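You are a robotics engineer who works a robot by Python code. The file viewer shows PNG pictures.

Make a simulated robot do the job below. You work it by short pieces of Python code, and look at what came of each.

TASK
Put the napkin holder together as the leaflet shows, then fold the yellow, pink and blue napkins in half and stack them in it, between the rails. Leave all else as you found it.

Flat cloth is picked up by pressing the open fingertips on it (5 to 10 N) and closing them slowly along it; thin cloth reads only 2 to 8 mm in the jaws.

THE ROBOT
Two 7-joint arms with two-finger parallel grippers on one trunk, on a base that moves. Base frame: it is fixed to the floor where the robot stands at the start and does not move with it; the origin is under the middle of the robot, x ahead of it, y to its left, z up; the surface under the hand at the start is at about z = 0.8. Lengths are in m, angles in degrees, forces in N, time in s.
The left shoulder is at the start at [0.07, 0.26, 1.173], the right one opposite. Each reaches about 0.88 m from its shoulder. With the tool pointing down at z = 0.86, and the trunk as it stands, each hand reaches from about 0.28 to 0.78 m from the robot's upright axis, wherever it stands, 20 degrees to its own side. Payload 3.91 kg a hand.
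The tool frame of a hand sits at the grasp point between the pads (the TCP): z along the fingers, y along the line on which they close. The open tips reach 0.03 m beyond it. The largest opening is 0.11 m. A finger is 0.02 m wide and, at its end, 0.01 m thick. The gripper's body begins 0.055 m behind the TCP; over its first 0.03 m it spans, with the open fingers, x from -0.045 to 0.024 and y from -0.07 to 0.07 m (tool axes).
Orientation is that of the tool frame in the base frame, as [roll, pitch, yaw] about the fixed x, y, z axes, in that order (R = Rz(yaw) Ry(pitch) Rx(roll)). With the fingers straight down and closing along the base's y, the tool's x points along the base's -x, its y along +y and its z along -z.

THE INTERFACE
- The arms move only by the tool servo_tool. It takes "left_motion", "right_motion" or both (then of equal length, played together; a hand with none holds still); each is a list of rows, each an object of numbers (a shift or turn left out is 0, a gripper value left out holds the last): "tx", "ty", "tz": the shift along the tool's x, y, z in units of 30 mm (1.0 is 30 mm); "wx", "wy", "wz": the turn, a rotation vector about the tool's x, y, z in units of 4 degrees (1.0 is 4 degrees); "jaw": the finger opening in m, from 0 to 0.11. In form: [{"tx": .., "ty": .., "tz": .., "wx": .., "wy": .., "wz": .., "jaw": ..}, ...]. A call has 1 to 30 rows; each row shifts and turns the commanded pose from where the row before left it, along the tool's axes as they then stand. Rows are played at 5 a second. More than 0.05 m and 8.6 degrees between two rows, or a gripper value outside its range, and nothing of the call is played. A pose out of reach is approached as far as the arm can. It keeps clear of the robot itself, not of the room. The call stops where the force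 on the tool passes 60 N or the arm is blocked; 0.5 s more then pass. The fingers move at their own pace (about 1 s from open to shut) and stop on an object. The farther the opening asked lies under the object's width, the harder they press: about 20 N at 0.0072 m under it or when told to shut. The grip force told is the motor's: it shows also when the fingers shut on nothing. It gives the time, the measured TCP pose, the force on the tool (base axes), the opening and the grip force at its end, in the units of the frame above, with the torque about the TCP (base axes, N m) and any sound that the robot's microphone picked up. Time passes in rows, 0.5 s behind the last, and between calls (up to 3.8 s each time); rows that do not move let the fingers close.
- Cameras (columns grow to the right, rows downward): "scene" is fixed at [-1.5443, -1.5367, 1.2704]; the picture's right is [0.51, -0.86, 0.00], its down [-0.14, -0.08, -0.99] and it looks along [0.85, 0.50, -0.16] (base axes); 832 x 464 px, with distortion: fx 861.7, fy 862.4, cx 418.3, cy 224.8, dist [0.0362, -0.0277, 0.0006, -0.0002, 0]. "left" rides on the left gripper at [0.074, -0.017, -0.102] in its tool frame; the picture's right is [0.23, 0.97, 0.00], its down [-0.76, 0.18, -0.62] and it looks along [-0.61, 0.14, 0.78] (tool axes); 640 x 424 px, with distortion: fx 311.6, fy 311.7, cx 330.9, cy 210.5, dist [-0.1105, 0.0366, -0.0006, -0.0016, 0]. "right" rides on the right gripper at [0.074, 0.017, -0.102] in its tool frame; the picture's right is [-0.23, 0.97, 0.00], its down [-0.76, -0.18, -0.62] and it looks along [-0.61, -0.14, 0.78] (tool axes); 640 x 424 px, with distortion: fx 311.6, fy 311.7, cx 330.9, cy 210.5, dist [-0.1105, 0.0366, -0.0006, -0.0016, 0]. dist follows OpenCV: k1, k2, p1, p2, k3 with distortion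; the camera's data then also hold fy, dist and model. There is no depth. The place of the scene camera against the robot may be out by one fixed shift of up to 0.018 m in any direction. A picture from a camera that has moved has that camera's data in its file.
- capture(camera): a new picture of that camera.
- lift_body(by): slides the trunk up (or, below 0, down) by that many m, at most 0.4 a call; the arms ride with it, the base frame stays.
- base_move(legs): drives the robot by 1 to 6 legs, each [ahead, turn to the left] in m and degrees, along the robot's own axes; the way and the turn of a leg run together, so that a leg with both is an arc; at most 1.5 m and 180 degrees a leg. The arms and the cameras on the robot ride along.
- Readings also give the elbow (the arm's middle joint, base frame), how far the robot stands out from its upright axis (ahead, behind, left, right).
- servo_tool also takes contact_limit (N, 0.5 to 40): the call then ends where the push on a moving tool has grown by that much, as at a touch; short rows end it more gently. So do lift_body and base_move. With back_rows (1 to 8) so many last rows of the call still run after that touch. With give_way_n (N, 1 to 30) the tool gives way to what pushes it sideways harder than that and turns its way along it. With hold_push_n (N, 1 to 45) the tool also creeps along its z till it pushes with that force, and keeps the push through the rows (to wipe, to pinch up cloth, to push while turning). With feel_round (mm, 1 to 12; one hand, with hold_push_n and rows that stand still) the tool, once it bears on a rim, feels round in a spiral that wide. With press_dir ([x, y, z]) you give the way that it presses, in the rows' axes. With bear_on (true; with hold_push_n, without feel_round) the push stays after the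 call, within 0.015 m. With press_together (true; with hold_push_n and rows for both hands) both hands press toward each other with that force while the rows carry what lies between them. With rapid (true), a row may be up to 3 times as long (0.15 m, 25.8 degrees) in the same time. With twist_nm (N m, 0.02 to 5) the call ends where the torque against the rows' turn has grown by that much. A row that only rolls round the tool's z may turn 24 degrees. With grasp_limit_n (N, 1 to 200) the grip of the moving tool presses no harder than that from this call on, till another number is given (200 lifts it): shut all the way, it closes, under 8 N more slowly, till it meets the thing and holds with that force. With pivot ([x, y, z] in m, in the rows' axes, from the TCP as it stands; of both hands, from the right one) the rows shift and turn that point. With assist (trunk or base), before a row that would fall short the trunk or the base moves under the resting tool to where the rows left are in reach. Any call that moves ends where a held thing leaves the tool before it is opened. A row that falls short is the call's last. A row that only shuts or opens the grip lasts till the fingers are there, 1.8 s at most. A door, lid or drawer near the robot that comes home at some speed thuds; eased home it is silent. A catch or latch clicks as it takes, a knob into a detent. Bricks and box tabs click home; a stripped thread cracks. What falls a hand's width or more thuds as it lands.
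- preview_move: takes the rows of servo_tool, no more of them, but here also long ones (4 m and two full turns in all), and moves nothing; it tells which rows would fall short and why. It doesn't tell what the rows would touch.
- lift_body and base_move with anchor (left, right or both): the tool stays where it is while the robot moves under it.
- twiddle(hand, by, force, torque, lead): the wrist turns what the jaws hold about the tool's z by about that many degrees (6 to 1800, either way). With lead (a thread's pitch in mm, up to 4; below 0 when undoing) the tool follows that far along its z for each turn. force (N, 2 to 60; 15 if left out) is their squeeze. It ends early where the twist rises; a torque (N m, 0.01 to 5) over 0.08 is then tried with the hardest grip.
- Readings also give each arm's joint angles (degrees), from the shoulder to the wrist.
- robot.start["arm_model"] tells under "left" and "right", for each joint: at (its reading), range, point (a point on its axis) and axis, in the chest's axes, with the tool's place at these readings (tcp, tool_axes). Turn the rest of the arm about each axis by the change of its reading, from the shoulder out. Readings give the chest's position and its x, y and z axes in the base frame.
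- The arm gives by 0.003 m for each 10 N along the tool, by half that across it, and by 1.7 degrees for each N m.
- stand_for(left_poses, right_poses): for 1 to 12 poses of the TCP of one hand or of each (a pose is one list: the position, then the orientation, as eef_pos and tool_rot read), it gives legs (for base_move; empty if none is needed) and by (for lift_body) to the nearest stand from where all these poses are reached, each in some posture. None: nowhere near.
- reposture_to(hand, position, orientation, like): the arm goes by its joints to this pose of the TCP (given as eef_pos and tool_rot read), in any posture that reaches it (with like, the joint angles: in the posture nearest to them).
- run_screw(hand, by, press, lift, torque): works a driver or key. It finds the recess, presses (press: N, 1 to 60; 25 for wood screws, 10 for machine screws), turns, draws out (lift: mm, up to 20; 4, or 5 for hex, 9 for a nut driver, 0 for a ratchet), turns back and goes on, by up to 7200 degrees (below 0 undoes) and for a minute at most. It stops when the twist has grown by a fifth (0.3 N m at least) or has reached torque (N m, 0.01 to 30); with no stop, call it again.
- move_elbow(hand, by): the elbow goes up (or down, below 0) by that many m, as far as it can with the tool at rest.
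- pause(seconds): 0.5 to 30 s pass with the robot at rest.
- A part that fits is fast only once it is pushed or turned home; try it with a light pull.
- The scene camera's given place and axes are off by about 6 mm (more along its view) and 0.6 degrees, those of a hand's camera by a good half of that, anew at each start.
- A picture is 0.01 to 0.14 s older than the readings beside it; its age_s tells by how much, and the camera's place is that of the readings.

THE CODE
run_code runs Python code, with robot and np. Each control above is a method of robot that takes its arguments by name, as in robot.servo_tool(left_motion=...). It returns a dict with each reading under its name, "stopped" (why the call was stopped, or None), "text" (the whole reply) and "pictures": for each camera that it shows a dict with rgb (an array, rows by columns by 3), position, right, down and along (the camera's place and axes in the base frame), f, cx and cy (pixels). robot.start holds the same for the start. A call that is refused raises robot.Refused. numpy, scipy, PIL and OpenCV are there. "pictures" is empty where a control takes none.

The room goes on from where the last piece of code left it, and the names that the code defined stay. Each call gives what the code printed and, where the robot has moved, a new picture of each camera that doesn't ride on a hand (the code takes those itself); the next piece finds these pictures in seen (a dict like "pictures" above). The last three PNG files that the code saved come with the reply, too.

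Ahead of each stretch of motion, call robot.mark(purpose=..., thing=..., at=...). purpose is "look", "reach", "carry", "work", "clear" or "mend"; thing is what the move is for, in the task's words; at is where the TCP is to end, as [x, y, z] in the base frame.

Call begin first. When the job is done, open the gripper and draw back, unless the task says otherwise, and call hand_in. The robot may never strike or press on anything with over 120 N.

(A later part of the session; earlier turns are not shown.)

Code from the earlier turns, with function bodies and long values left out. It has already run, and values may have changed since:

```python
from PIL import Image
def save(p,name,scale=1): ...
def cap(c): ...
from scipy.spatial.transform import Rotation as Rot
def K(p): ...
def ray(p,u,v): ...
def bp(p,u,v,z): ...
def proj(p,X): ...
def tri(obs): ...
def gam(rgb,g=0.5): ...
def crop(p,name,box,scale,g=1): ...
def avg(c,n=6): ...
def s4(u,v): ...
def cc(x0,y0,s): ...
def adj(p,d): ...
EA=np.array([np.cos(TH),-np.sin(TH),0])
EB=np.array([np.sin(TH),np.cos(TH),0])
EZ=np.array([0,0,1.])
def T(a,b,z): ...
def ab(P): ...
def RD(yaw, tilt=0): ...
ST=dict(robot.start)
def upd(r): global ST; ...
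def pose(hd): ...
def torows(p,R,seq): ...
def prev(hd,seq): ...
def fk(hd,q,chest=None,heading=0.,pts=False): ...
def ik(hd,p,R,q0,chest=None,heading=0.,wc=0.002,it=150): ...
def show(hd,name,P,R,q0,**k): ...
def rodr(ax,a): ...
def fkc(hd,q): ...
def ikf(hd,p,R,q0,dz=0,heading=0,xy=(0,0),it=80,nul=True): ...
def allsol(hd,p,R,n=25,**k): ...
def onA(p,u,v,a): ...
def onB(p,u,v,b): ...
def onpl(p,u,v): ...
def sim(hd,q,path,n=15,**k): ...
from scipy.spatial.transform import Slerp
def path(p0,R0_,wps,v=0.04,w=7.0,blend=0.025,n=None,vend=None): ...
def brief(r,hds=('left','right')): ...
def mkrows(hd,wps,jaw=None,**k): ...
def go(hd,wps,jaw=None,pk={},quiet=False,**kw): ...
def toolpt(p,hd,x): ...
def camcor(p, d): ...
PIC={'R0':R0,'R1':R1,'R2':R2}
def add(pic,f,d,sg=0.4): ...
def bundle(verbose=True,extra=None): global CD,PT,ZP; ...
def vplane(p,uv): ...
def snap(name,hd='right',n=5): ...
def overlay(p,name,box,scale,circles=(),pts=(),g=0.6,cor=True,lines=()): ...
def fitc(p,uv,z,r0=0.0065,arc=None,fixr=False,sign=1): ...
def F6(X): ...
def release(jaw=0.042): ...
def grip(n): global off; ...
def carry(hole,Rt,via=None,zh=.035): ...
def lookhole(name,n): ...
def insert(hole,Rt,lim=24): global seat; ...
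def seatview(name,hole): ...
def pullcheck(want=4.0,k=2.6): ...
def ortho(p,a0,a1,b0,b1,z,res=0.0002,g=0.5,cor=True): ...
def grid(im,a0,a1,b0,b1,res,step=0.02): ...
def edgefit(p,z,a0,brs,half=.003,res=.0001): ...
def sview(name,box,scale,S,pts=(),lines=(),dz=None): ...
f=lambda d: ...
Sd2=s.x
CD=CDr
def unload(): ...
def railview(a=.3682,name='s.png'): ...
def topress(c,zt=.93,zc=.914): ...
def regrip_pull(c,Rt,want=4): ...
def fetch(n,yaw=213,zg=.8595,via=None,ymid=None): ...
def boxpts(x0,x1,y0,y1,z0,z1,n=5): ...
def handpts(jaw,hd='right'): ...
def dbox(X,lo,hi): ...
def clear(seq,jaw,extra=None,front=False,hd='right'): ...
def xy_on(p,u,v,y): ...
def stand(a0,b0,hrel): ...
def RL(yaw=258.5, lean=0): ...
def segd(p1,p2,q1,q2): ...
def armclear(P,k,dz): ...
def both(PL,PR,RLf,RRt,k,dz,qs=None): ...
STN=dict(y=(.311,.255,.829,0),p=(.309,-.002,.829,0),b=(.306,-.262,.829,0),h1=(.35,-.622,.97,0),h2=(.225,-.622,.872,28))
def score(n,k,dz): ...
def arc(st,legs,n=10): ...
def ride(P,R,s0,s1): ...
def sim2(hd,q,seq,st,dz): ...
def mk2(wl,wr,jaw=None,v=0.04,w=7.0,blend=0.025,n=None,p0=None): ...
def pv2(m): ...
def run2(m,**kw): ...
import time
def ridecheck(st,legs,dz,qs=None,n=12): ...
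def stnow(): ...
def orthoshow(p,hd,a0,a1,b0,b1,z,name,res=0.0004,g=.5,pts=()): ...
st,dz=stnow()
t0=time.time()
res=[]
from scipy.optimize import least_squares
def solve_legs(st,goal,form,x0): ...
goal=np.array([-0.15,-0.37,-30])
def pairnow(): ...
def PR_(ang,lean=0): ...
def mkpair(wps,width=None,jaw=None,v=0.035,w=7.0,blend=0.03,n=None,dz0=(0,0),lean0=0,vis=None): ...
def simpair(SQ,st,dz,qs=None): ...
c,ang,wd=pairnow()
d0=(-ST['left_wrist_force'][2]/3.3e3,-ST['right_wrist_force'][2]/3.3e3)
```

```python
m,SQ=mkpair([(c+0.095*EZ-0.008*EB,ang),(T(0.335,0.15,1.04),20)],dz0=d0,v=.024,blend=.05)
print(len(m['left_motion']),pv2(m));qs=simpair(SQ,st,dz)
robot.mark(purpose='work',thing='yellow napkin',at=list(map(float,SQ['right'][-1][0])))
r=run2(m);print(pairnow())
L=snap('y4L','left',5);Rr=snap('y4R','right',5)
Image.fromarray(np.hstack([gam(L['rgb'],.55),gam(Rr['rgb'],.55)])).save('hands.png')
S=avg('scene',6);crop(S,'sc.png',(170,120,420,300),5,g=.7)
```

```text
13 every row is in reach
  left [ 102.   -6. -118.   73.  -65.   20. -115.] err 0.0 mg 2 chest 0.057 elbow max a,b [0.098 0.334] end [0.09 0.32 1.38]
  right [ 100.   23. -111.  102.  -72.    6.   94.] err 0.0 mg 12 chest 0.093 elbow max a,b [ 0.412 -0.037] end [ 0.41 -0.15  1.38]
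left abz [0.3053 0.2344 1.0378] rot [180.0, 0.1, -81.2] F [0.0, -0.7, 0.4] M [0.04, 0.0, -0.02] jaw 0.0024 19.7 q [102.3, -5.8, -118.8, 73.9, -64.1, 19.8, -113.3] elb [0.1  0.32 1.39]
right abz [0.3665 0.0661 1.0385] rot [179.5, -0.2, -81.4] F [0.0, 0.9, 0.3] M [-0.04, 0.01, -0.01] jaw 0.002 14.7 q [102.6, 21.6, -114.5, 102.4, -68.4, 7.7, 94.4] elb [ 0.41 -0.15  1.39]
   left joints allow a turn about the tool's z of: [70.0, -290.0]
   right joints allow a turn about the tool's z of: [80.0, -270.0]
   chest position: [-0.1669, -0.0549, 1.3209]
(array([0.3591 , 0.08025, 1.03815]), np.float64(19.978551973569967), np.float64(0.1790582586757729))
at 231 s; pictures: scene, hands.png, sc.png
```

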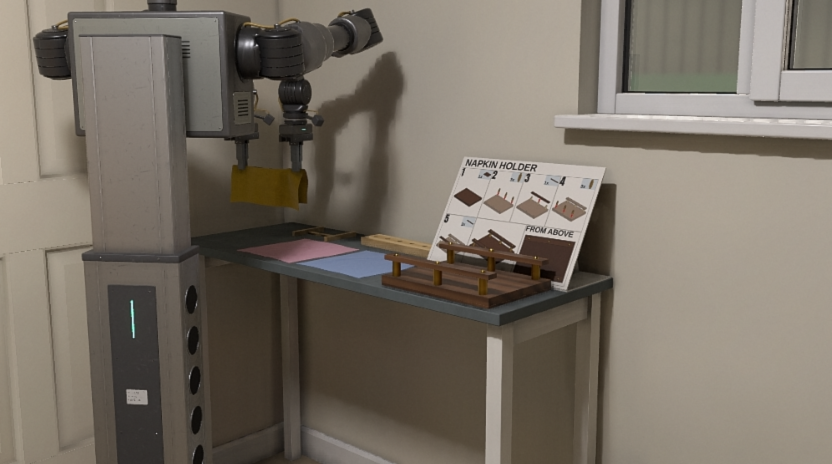

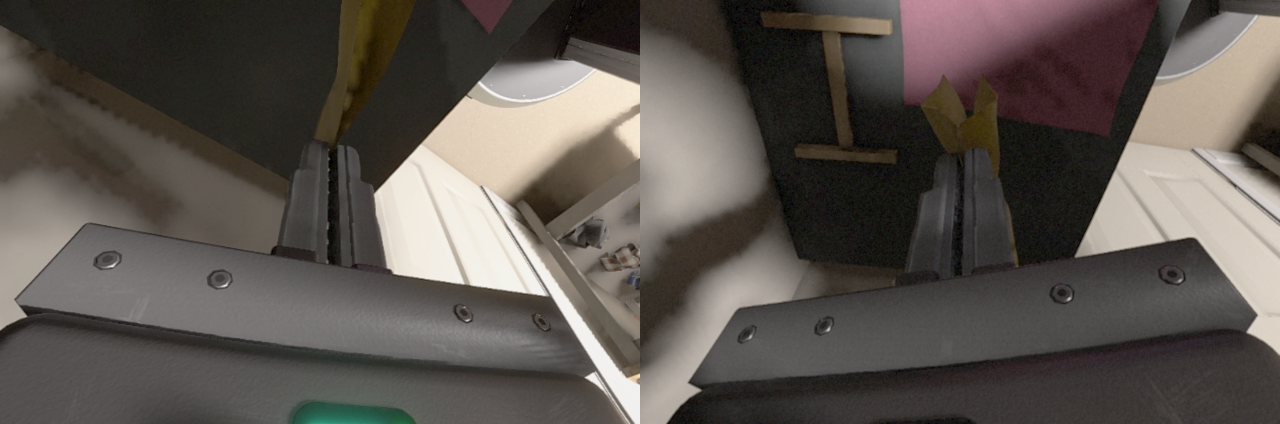

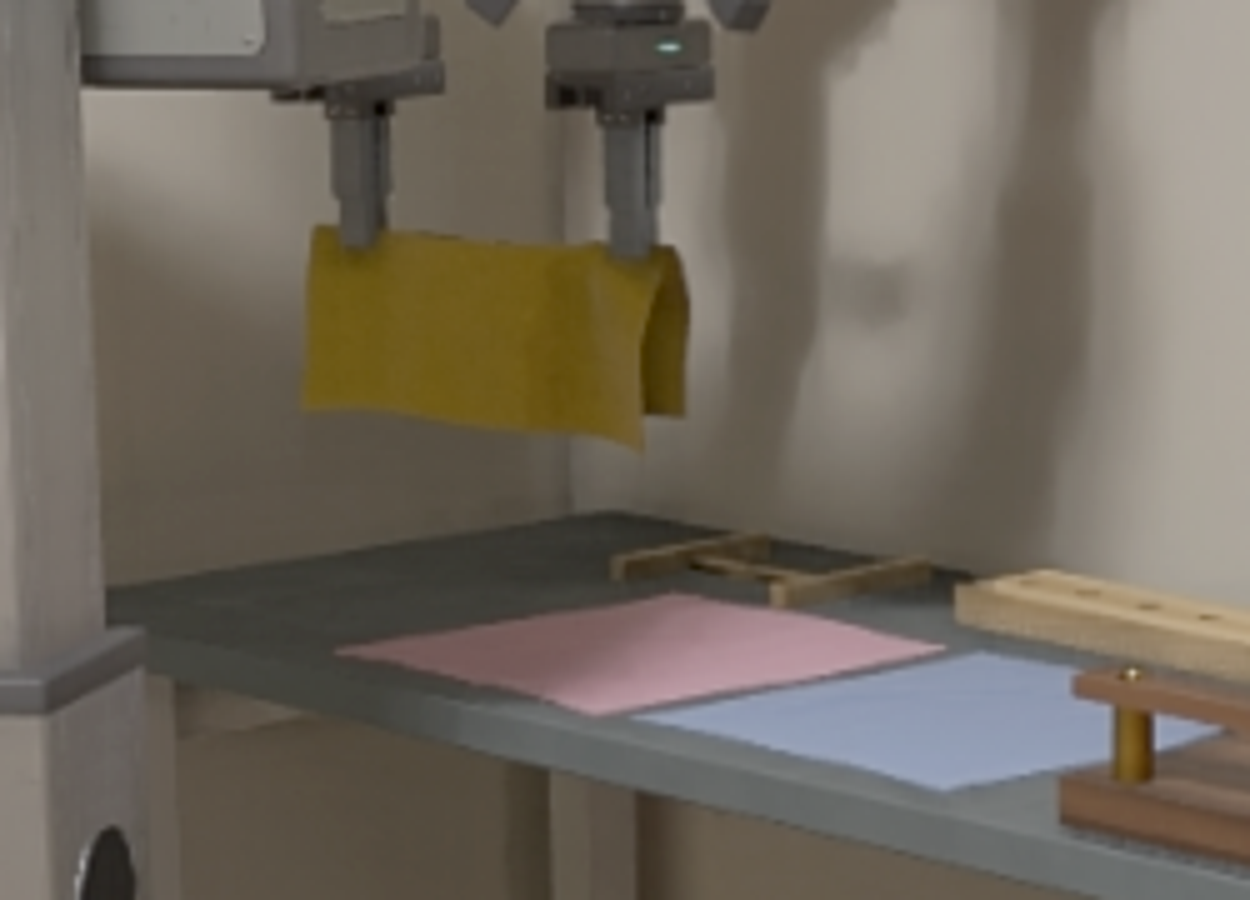

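```python
crop(Rr,'a.png',(250,50,400,200),6,g=.5)
Sa=adj(S,Sd2);Rc=camcor(Rr,CD)
for hd in('left','right'):
    p,R=pose(hd);print(hd,(proj(Sa,p-0.031*EZ)[0]-[170,120])*5)
```

```text
left [362.94491634 241.66892246]
right [633.44469571 253.23076471]
at 231 s; pictures: a.png
```

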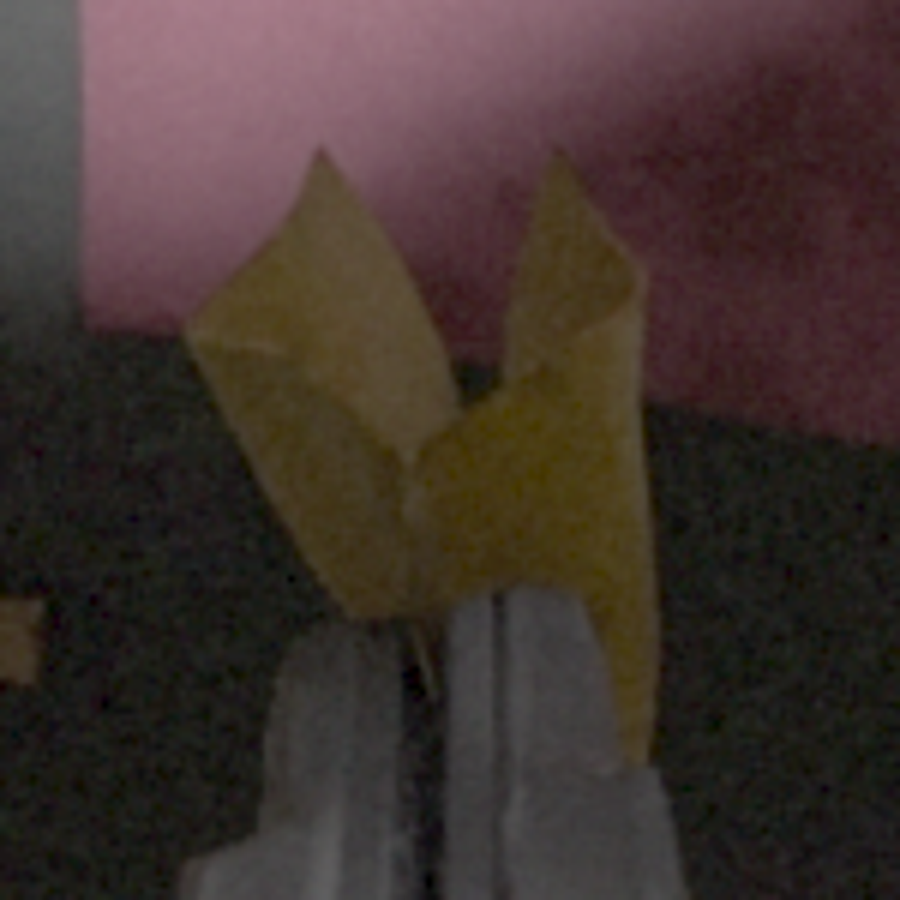

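```python
p,R=pose('right')
for nm,s_,h_ in(('near',(641,451),(557,146)),('far',(685,415),(322,146))):
    X,e=tri([(Sa,170+s_[0]/5-.4,120+s_[1]/5-.4),(Rc,250+h_[0]/6-.4,50+h_[1]/6-.4)]);print(nm,ab(X).round(4),e,'tool',R.inv().apply(X-p).round(4))
# left end: intersect scene ray with the hanging plane
c,ang,wd=pairnow();nrm=PR_(ang).apply(EA)
for nm,s_,off in(('near left',(303,410),-.015),('mid',(470,420),-.015),('top left',(315,227),0),('top mid',(500,243),0),('top right',(672,246),0)):
    d=ray(Sa,170+s_[0]/5-.4,120+s_[1]/5-.4);o=Sa['position'];X=o+d*((c+off*nrm-o)@nrm)/(d@nrm);print(nm,R.inv().apply(X-p).round(4))
```

```text
near [0.3548 0.0485 0.8982] [0.0018, 0.0018] tool [0.012  0.0158 0.1405]
far [0.3839 0.0462 0.9163] [0.0003, 0.0003] tool [ 0.0242 -0.0105  0.1222]
near left [-0.2158  0.0134  0.1287]
mid [-0.1028  0.0137  0.1287]
top left [-0.2131 -0.0007  0.0228]
top mid [-0.0887 -0.0004  0.0276]
top right [ 0.0234 -0.0002  0.0251]
at 231 s; pictures: none, as the robot has not moved
```

```python
st,dz=stnow();legs=[(-0.228,0),(0,-65),(0.244,0)]
print(ridecheck(st,legs,dz))
s2=arc(st,legs)[-1]
for hd in('left','right'):print(hd,ab(ride(*pose(hd),st,s2)[0]).round(3))
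robot.mark(purpose='carry',thing='yellow napkin',at=list(map(float,T(0.24,-0.712,0.865))))
r=upd(robot.base_move(legs=[list(l) for l in legs]));brief(r);print(stnow(),pairnow())
L=snap('y5L','left',5);Rr=snap('y5R','right',5)
Image.fromarray(np.hstack([gam(L['rgb'],.7),gam(Rr['rgb'],.7)])).save('hands.png')
S=avg('scene',6);crop(S,'sc.png',(360,130,610,330),5,g=.7)
```

```text
({'side': 0.044, 'wall': 0.139, 'leaf': 0.109, 'base': 0.217, 'sill': 0.089, 'chesttable': 9.0}, array([ -0.129,  -0.34 , -30.1  ]))
left [ 0.356 -0.619  1.038]
right [ 0.23  -0.746  1.038]
left abz [ 0.373  -0.5957  1.0384] rot [180.0, 0.2, -144.5] F [-0.6, -0.2, 0.4] M [0.0, -0.04, 0.01] jaw 0.0024 19.6 q [102.3, -5.9, -118.9, 73.8, -64.2, 19.9, -113.4] elb [ 0.36 -0.37  1.39]
right abz [ 0.2504 -0.7256  1.039 ] rot [179.8, -0.3, -144.8] F [0.5, 0.3, 0.1] M [-0.01, 0.01, 0.01] jaw 0.002 14.8 q [102.5, 21.4, -114.4, 102.4, -68.5, 7.5, 94.5] elb [ 0.08 -0.86  1.39]
   chest position: [-0.1833, -0.2998, 1.3209]
((np.float64(-0.11984969161872233), np.float64(-0.33032556882399694), -28.4), 0.1479999999999999) (array([ 0.17375, -0.70955,  1.0387 ]), np.float64(-43.34249939651562), np.float64(0.17870081141393845))
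at 239 s; pictures: scene, hands.png, sc.png
```

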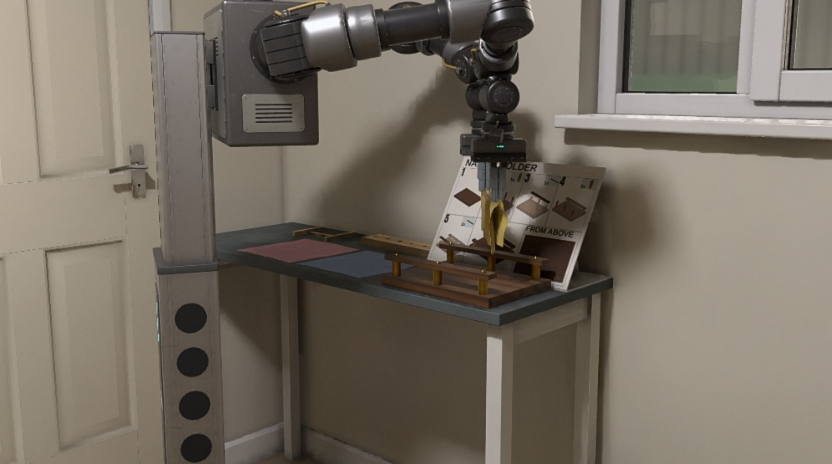

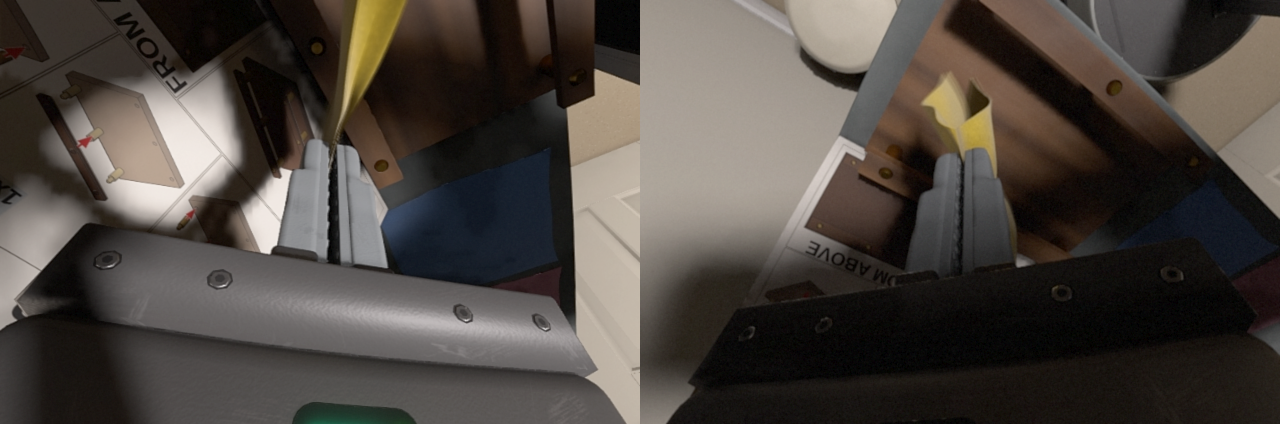

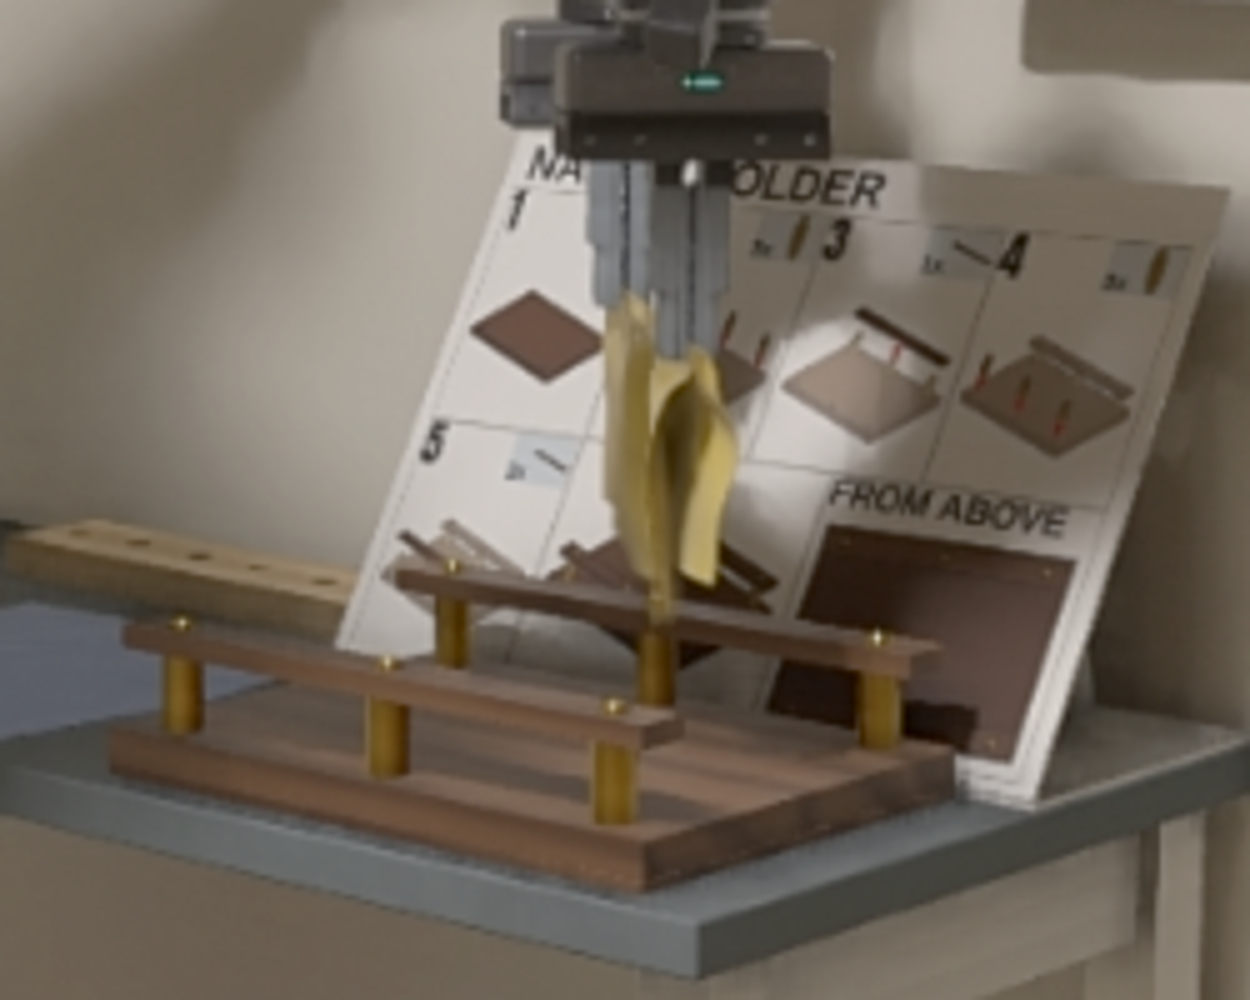

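```python
i1=orthoshow(L,'left',0.14,0.42,-0.80,-0.44,0.875,'a.png',res=.0005,g=.6)
i2=orthoshow(Rr,'right',0.14,0.42,-0.80,-0.44,0.875,'a.png',res=.0005,g=.6)
Image.fromarray(np.hstack([i1,i2])).save('a.png')
for p,hd,pts in((L,'left',[(317,45),(381,165),(576,77)]),(Rr,'right',[(245,173),(474,88),(554,162)])):
    c_=camcor(p,CD) if hd=='right' else p
    print(hd,[ab(bp(c_,u,v,.875)).round(4).tolist() for u,v in pts])
```

```text
left [[0.368, -0.6256, 0.875], [0.3701, -0.5026, 0.875], [0.1864, -0.4995, 0.875]]
right [[0.3642, -0.7489, 0.875], [0.1808, -0.6232, 0.875], [0.1817, -0.4978, 0.875]]
at 239 s; pictures: a.png
```

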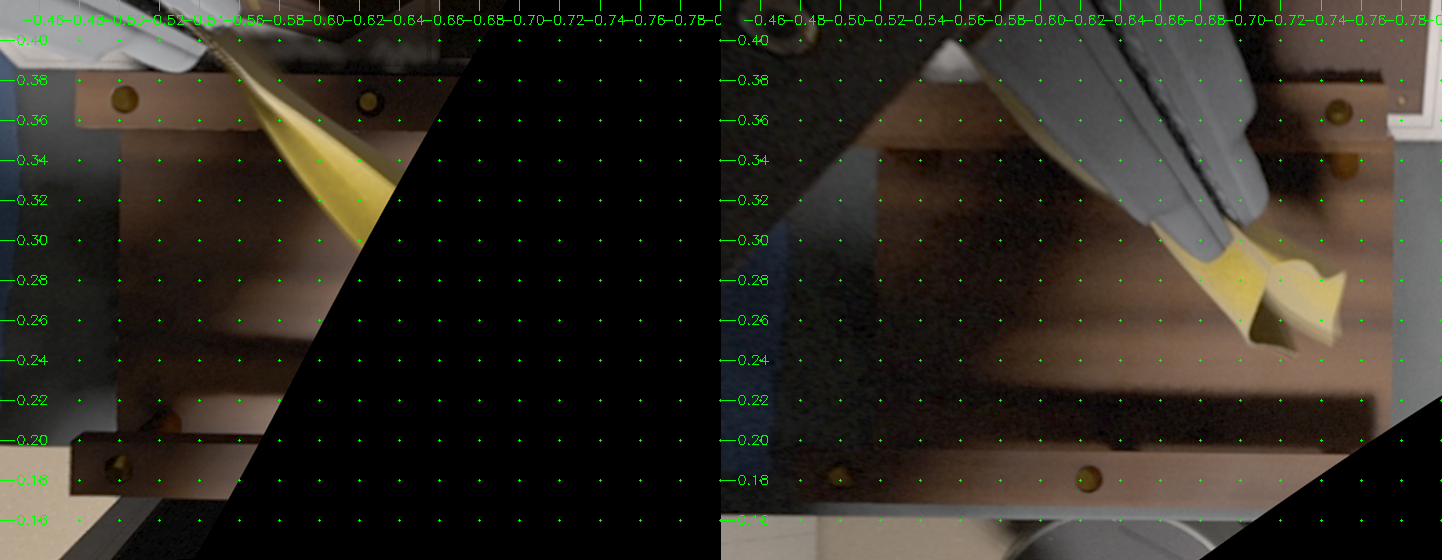

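```python
st,dz=stnow();HB=-0.624;HA=-0.5
def tipw(a,z,lean,b=None,ang=None):
    b=HB if b is None else b;ang=HA if ang is None else ang
    return (T(a,b,z)+0.031*PR_(ang,lean).apply(EZ),ang,lean)
W1=[tipw(0.318,1.0,2,ang=-8),tipw(0.326,0.945,8)]
W2=[tipw(0.322,0.925,8),tipw(0.288,0.899,10),tipw(0.256,0.868,12),tipw(0.238,0.832,12)]
m,SQ=mkpair(W1+W2,v=.025,blend=.02)
print(len(m['left_motion']),pv2(m));qs=simpair(SQ,st,dz)
for hd in SQ:print(clear(SQ[hd],.004,front=True,hd=hd),clear(SQ[hd][-1:],.02,front=True,hd=hd))
```

```text
16 every row is in reach
  left [  80.  -13. -122.   92.  -69.  -20.  -45.] err 0.0 mg 10 chest 0.053 elbow max a,b [ 0.39  -0.325] end [ 0.33 -0.4   1.24]
  right [  85.   22. -127.  101.  -43.  -21.   46.] err 0.0 mg 16 chest 0.131 elbow max a,b [ 0.113 -0.826] end [ 0.07 -0.87  1.27]
{'leaflet': 0.1004, 'wall': 0.1515, 'side': 0.9018, 'backrail': 0.0524, 'base': 0.0055, 'table': 0.0315, 'frontrail': 0.0142} {'leaflet': 0.1419, 'wall': 0.3152, 'side': 0.9088, 'backrail': 0.0836, 'base': 0.0038, 'table': 0.0298, 'frontrail': 0.0069}
{'leaflet': 0.1262, 'wall': 0.2233, 'side': 1.0653, 'backrail': 0.0534, 'base': 0.0055, 'table': 0.0315, 'frontrail': 0.0129} {'leaflet': 0.1433, 'wall': 0.3168, 'side': 1.0875, 'backrail': 0.0848, 'base': 0.0038, 'table': 0.0298, 'frontrail': 0.006}
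at 240 s; pictures: scene
```

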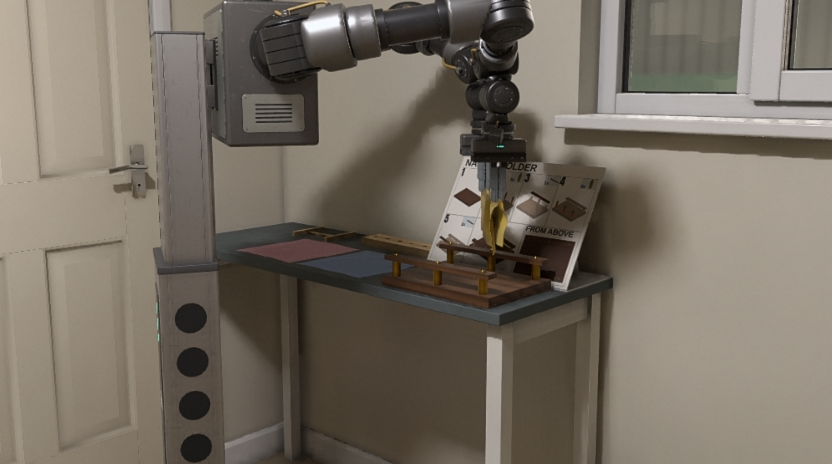

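```python
W1=[tipw(0.318,1.002,2,ang=-6),tipw(0.324,0.945,8)]
m,SQ=mkpair(W1,v=.022,w=5,blend=.02)
robot.mark(purpose='carry',thing='yellow napkin',at=list(map(float,T(0.232,-0.713,0.862))))
r=run2(m)
def look(nm,box=(370,190,570,320),g=.7,sc=6):
    global L,Rr,S
    L=snap(nm+'L','left',5);Rr=snap(nm+'R','right',5)
    Image.fromarray(np.hstack([gam(L['rgb'],g),gam(Rr['rgb'],g)])).save('hands.png')
    S=avg('scene',6);PIC[nm+'S']=S;crop(S,'sc.png',box,sc,g=.7)
look('y6')
```

```text
left abz [ 0.3211 -0.5345  0.9756] rot [-172.0, -0.2, -102.0] F [-0.4, -0.3, 0.3] M [0.0, -0.03, -0.02] jaw 0.0024 19.5 q [96.0, -1.3, -116.7, 96.9, -67.1, -3.8, -54.3] elb [ 0.38 -0.35  1.35]
right abz [ 0.319  -0.7128  0.9752] rot [-171.7, -0.1, -102.0] F [0.2, 0.2, 0.1] M [0.01, 0.02, 0.0] jaw 0.002 14.5 q [97.1, 14.5, -121.3, 90.7, -54.9, 0.2, 48.3] elb [ 0.11 -0.83  1.35]
   left joints allow a turn about the tool's z of: [130.0, -230.0]
   right joints allow a turn about the tool's z of: [130.0, -230.0]
   chest position: [-0.1826, -0.3001, 1.3205]
at 244 s; pictures: scene, hands.png, sc.png
```

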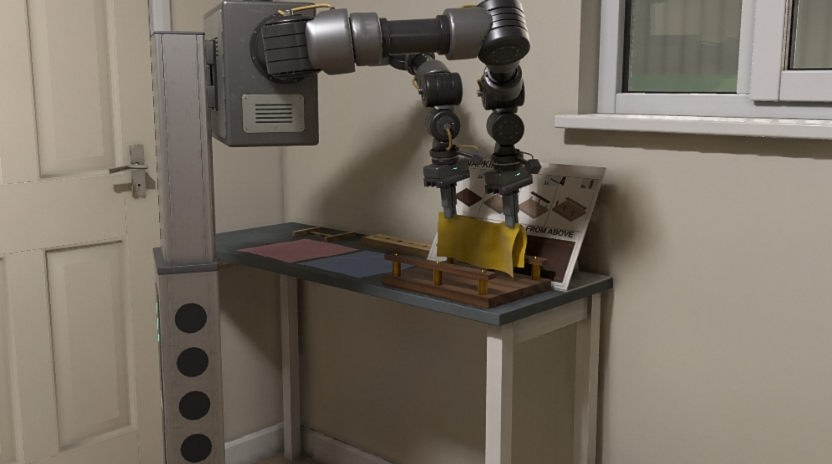

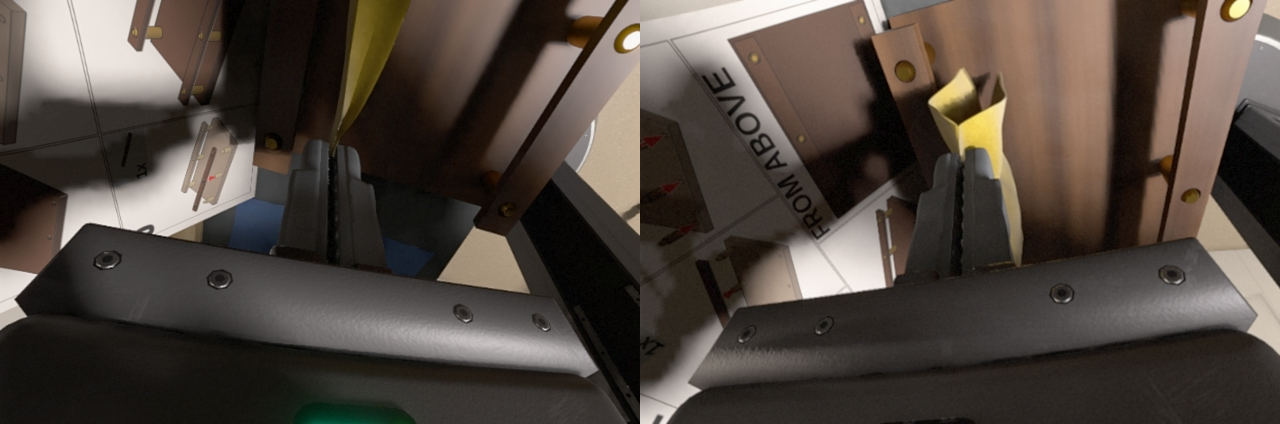

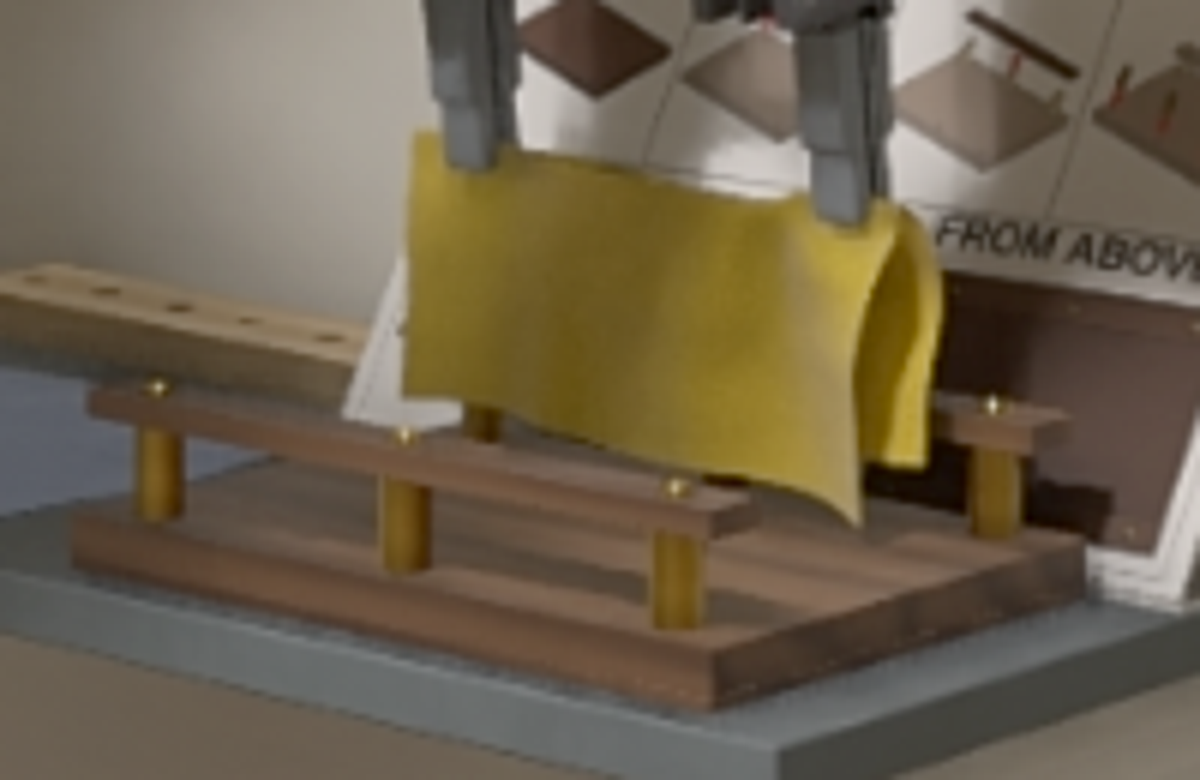

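```python
W2=[tipw(0.322,0.927,9),tipw(0.288,0.901,11),tipw(0.256,0.870,12),tipw(0.238,0.834,12)]
m,SQ=mkpair(W2,v=.011,w=5,blend=.015,lean0=8)
print(len(m['left_motion']))
for hd in SQ:print(clear(SQ[hd],.004,front=True,hd=hd))
r=run2(m);look('y7')
```

```text
16
{'leaflet': 0.1237, 'wall': 0.2225, 'side': 0.9083, 'backrail': 0.0537, 'base': 0.0075, 'table': 0.0335, 'frontrail': 0.0153}
{'leaflet': 0.1249, 'wall': 0.2249, 'side': 1.0869, 'backrail': 0.0543, 'base': 0.0075, 'table': 0.0335, 'frontrail': 0.014}
left abz [ 0.2323 -0.5343  0.8641] rot [-168.2, 0.0, -102.1] F [-0.4, -0.6, 0.7] M [0.03, -0.02, 0.0] jaw 0.0024 19.3 q [81.1, -12.8, -123.2, 92.9, -67.7, -18.6, -44.4] elb [ 0.33 -0.4   1.25]
right abz [ 0.2302 -0.7131  0.8652] rot [-168.5, -0.1, -102.1] F [0.2, 0.3, 1.5] M [0.03, 0.01, 0.01] jaw 0.002 15.3 q [83.1, 23.3, -123.4, 101.3, -47.3, -21.3, 45.5] elb [ 0.07 -0.87  1.26]
   left joints allow a turn about the tool's z of: [130.0, -220.0]
   right joints allow a turn about the tool's z of: [140.0, -220.0]
   chest position: [-0.1829, -0.3001, 1.3213]
at 247 s; pictures: scene, hands.png, sc.png
```

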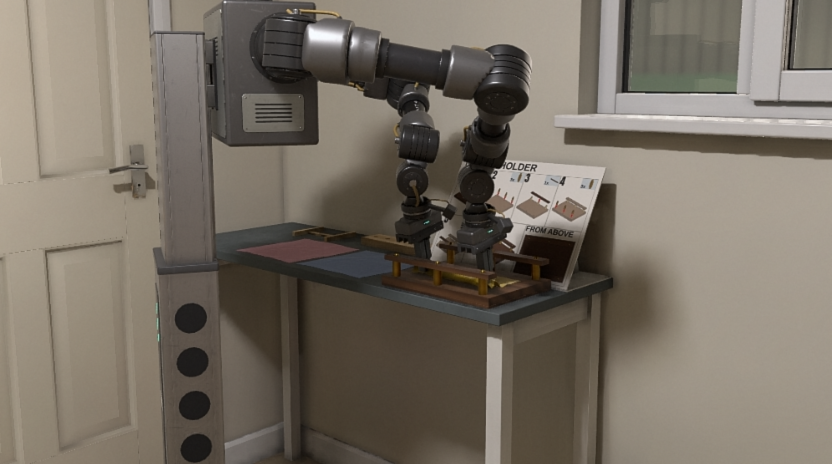

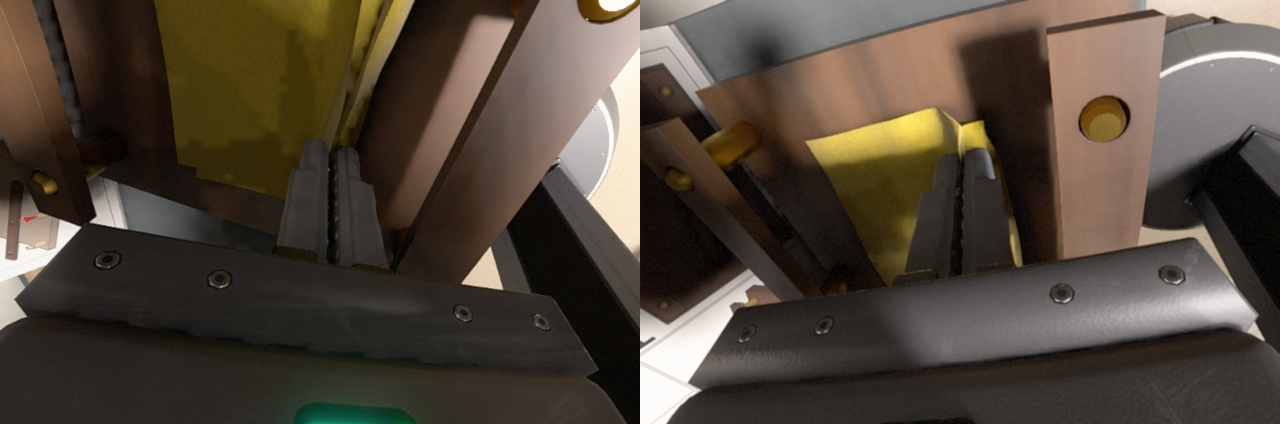

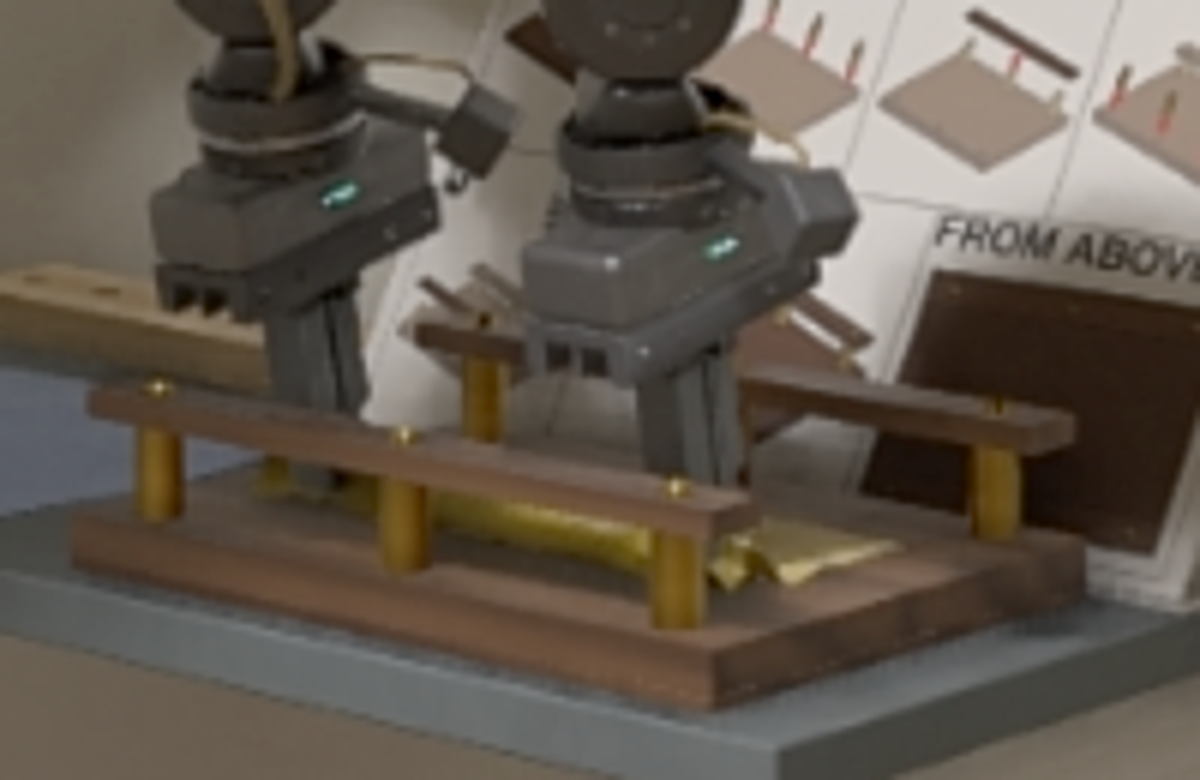

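```python
def top(z=0.827,a0=0.18,a1=0.38,b0=-0.79,b1=-0.46,res=.0004,g=.6,name='a.png'):
    i1=orthoshow(L,'left',a0,a1,b0,b1,z,name,res=res,g=g)
    i2=orthoshow(Rr,'right',a0,a1,b0,b1,z,name,res=res,g=g)
    Image.fromarray(np.vstack([i1,i2])).save(name)
top()
crop(Rr,'b.png',(140,80,420,290),4.5,g=.6);crop(L,'c.png',(130,0,450,230),4,g=.5)
```

```text
at 247 s; pictures: a.png, b.png, c.png
```

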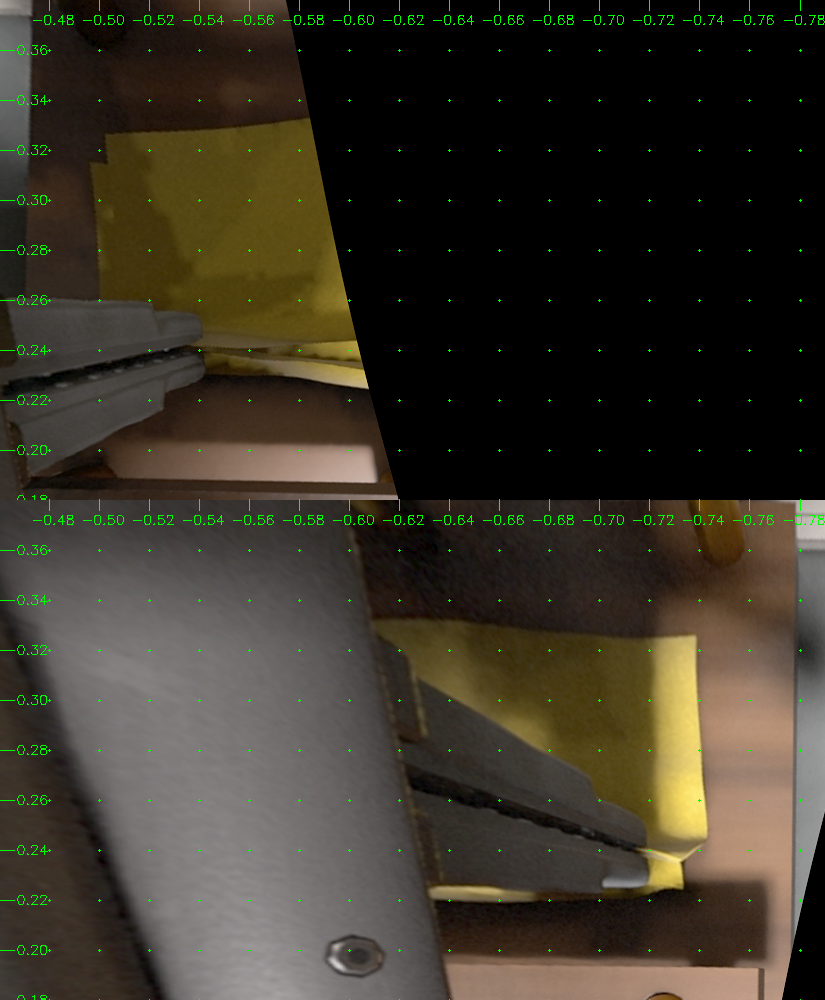

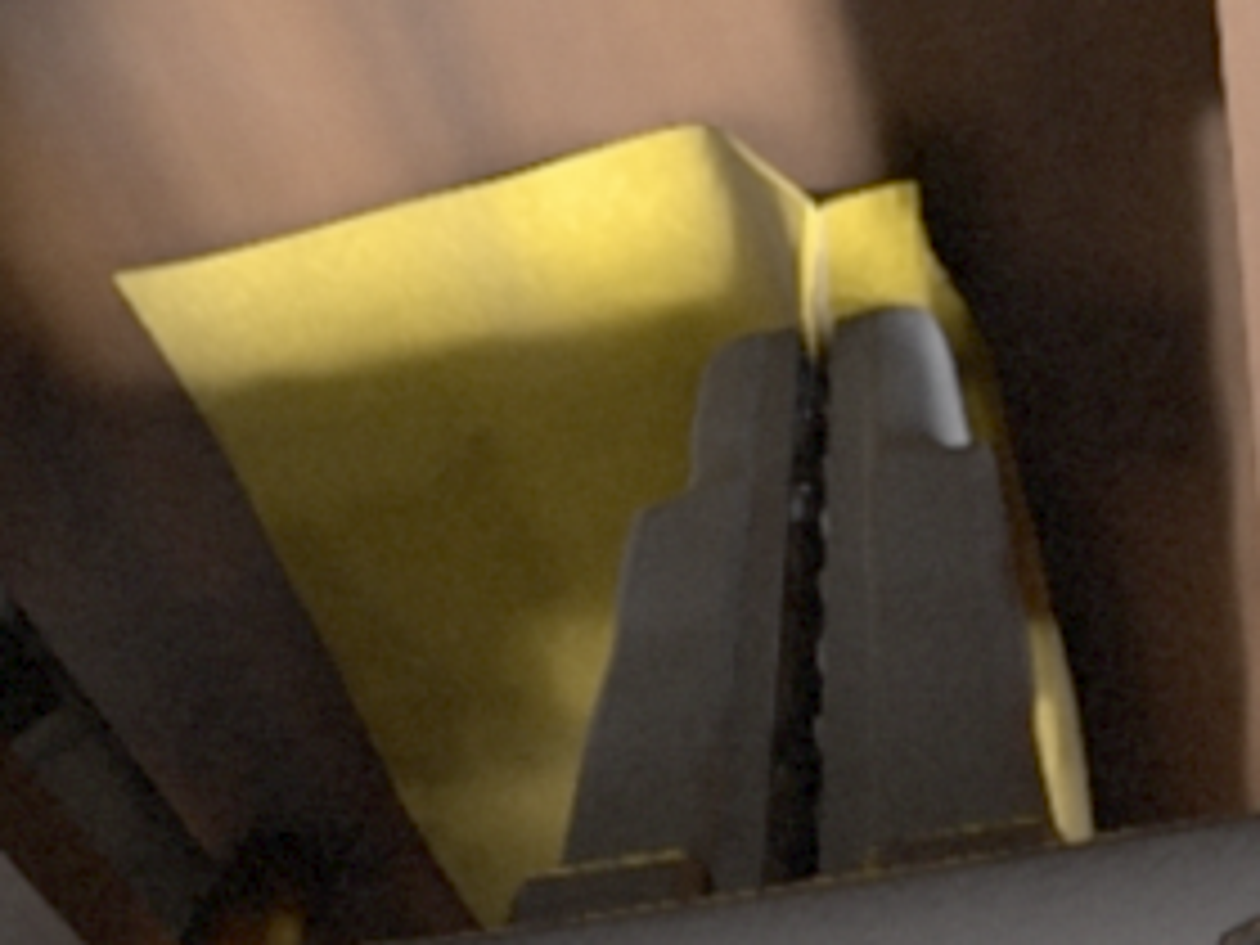

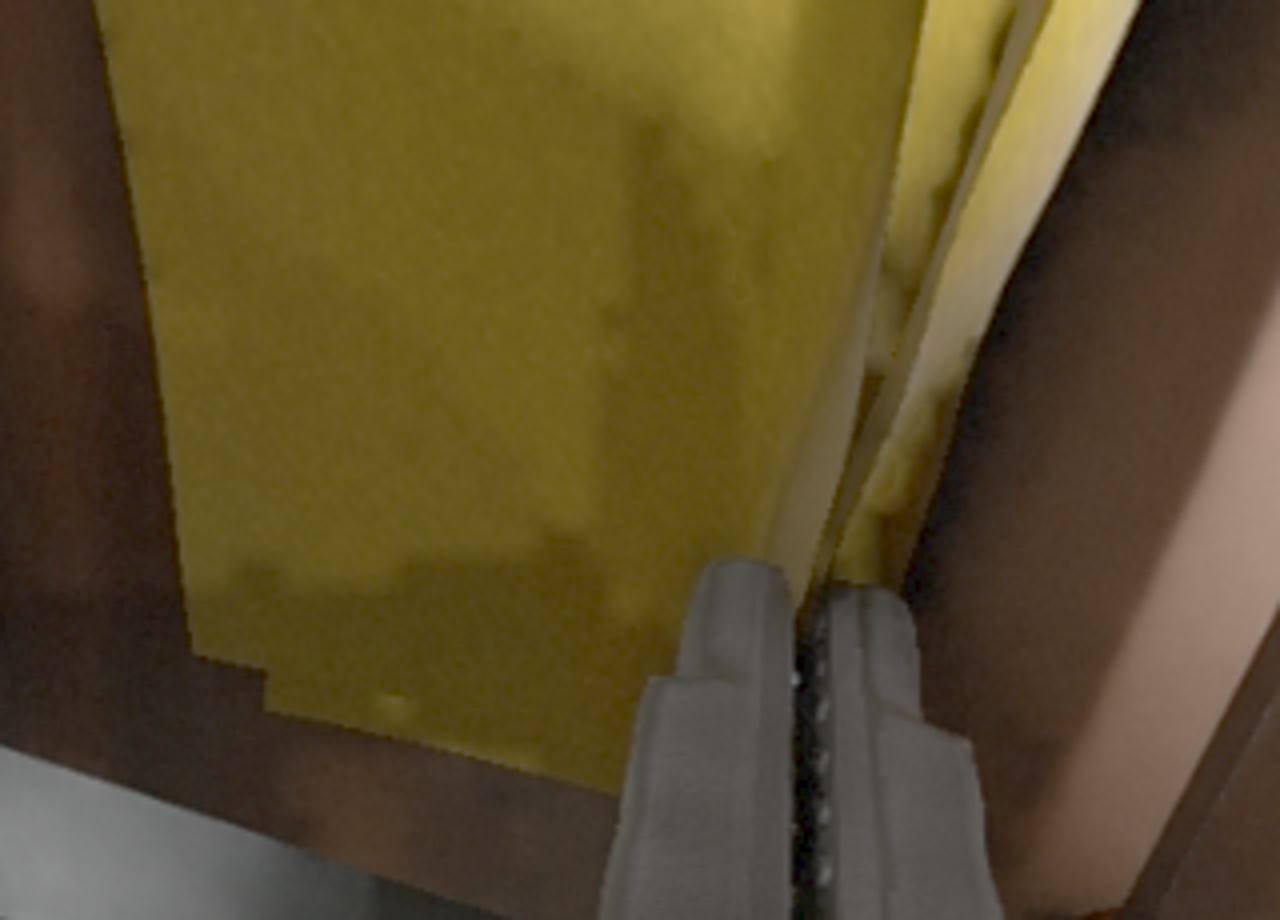

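```python
m,SQ=mkpair([tipw(0.238,0.86,10),tipw(0.25,0.91,4)],v=.012,w=5,blend=.015,lean0=12)
n=len(m['left_motion']);js=[0.02]*(n-3)+[0.03,0.04,0.05]
for k_ in m: m[k_]=[dict(jaw=0.02)]+[dict(r_,jaw=j) for r_,j in zip(m[k_],js)]
for hd in SQ:print([clear([s_],j,front=True,hd=hd)['frontrail'] for s_,j in zip(SQ[hd],js)])
robot.mark(purpose='clear',thing='yellow napkin',at=list(map(float,SQ['right'][-1][0])))
r=run2(m);look('y8');top()
```

```text
[0.0109, 0.0112, 0.012, 0.0187, 0.0272, 0.0314, 0.0343, 0.0377, 0.0372]
[0.0088, 0.0093, 0.0104, 0.018, 0.0256, 0.03, 0.0333, 0.0369, 0.0364]
left abz [ 0.2477 -0.5352  0.941 ] rot [-175.6, 0.1, -101.7] F [-0.4, -0.1, 0.3] M [0.02, -0.06, -0.01] jaw 0.0503 0.1 q [89.5, -5.7, -114.4, 99.9, -69.2, -7.7, -46.5] elb [ 0.36 -0.37  1.3 ]
right abz [ 0.2464 -0.7131  0.9407] rot [-175.7, 0.2, -101.7] F [0.2, 0.1, 0.2] M [-0.01, 0.03, -0.01] jaw 0.0496 0.1 q [92.9, 20.4, -120.4, 101.6, -57.8, -6.3, 51.0] elb [ 0.09 -0.86  1.32]
   left joints allow a turn about the tool's z of: [140.0, -220.0]
   right joints allow a turn about the tool's z of: [130.0, -230.0]
   chest position: [-0.1829, -0.3003, 1.3202]
at 250 s; pictures: scene, hands.png, sc.png, a.png
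```

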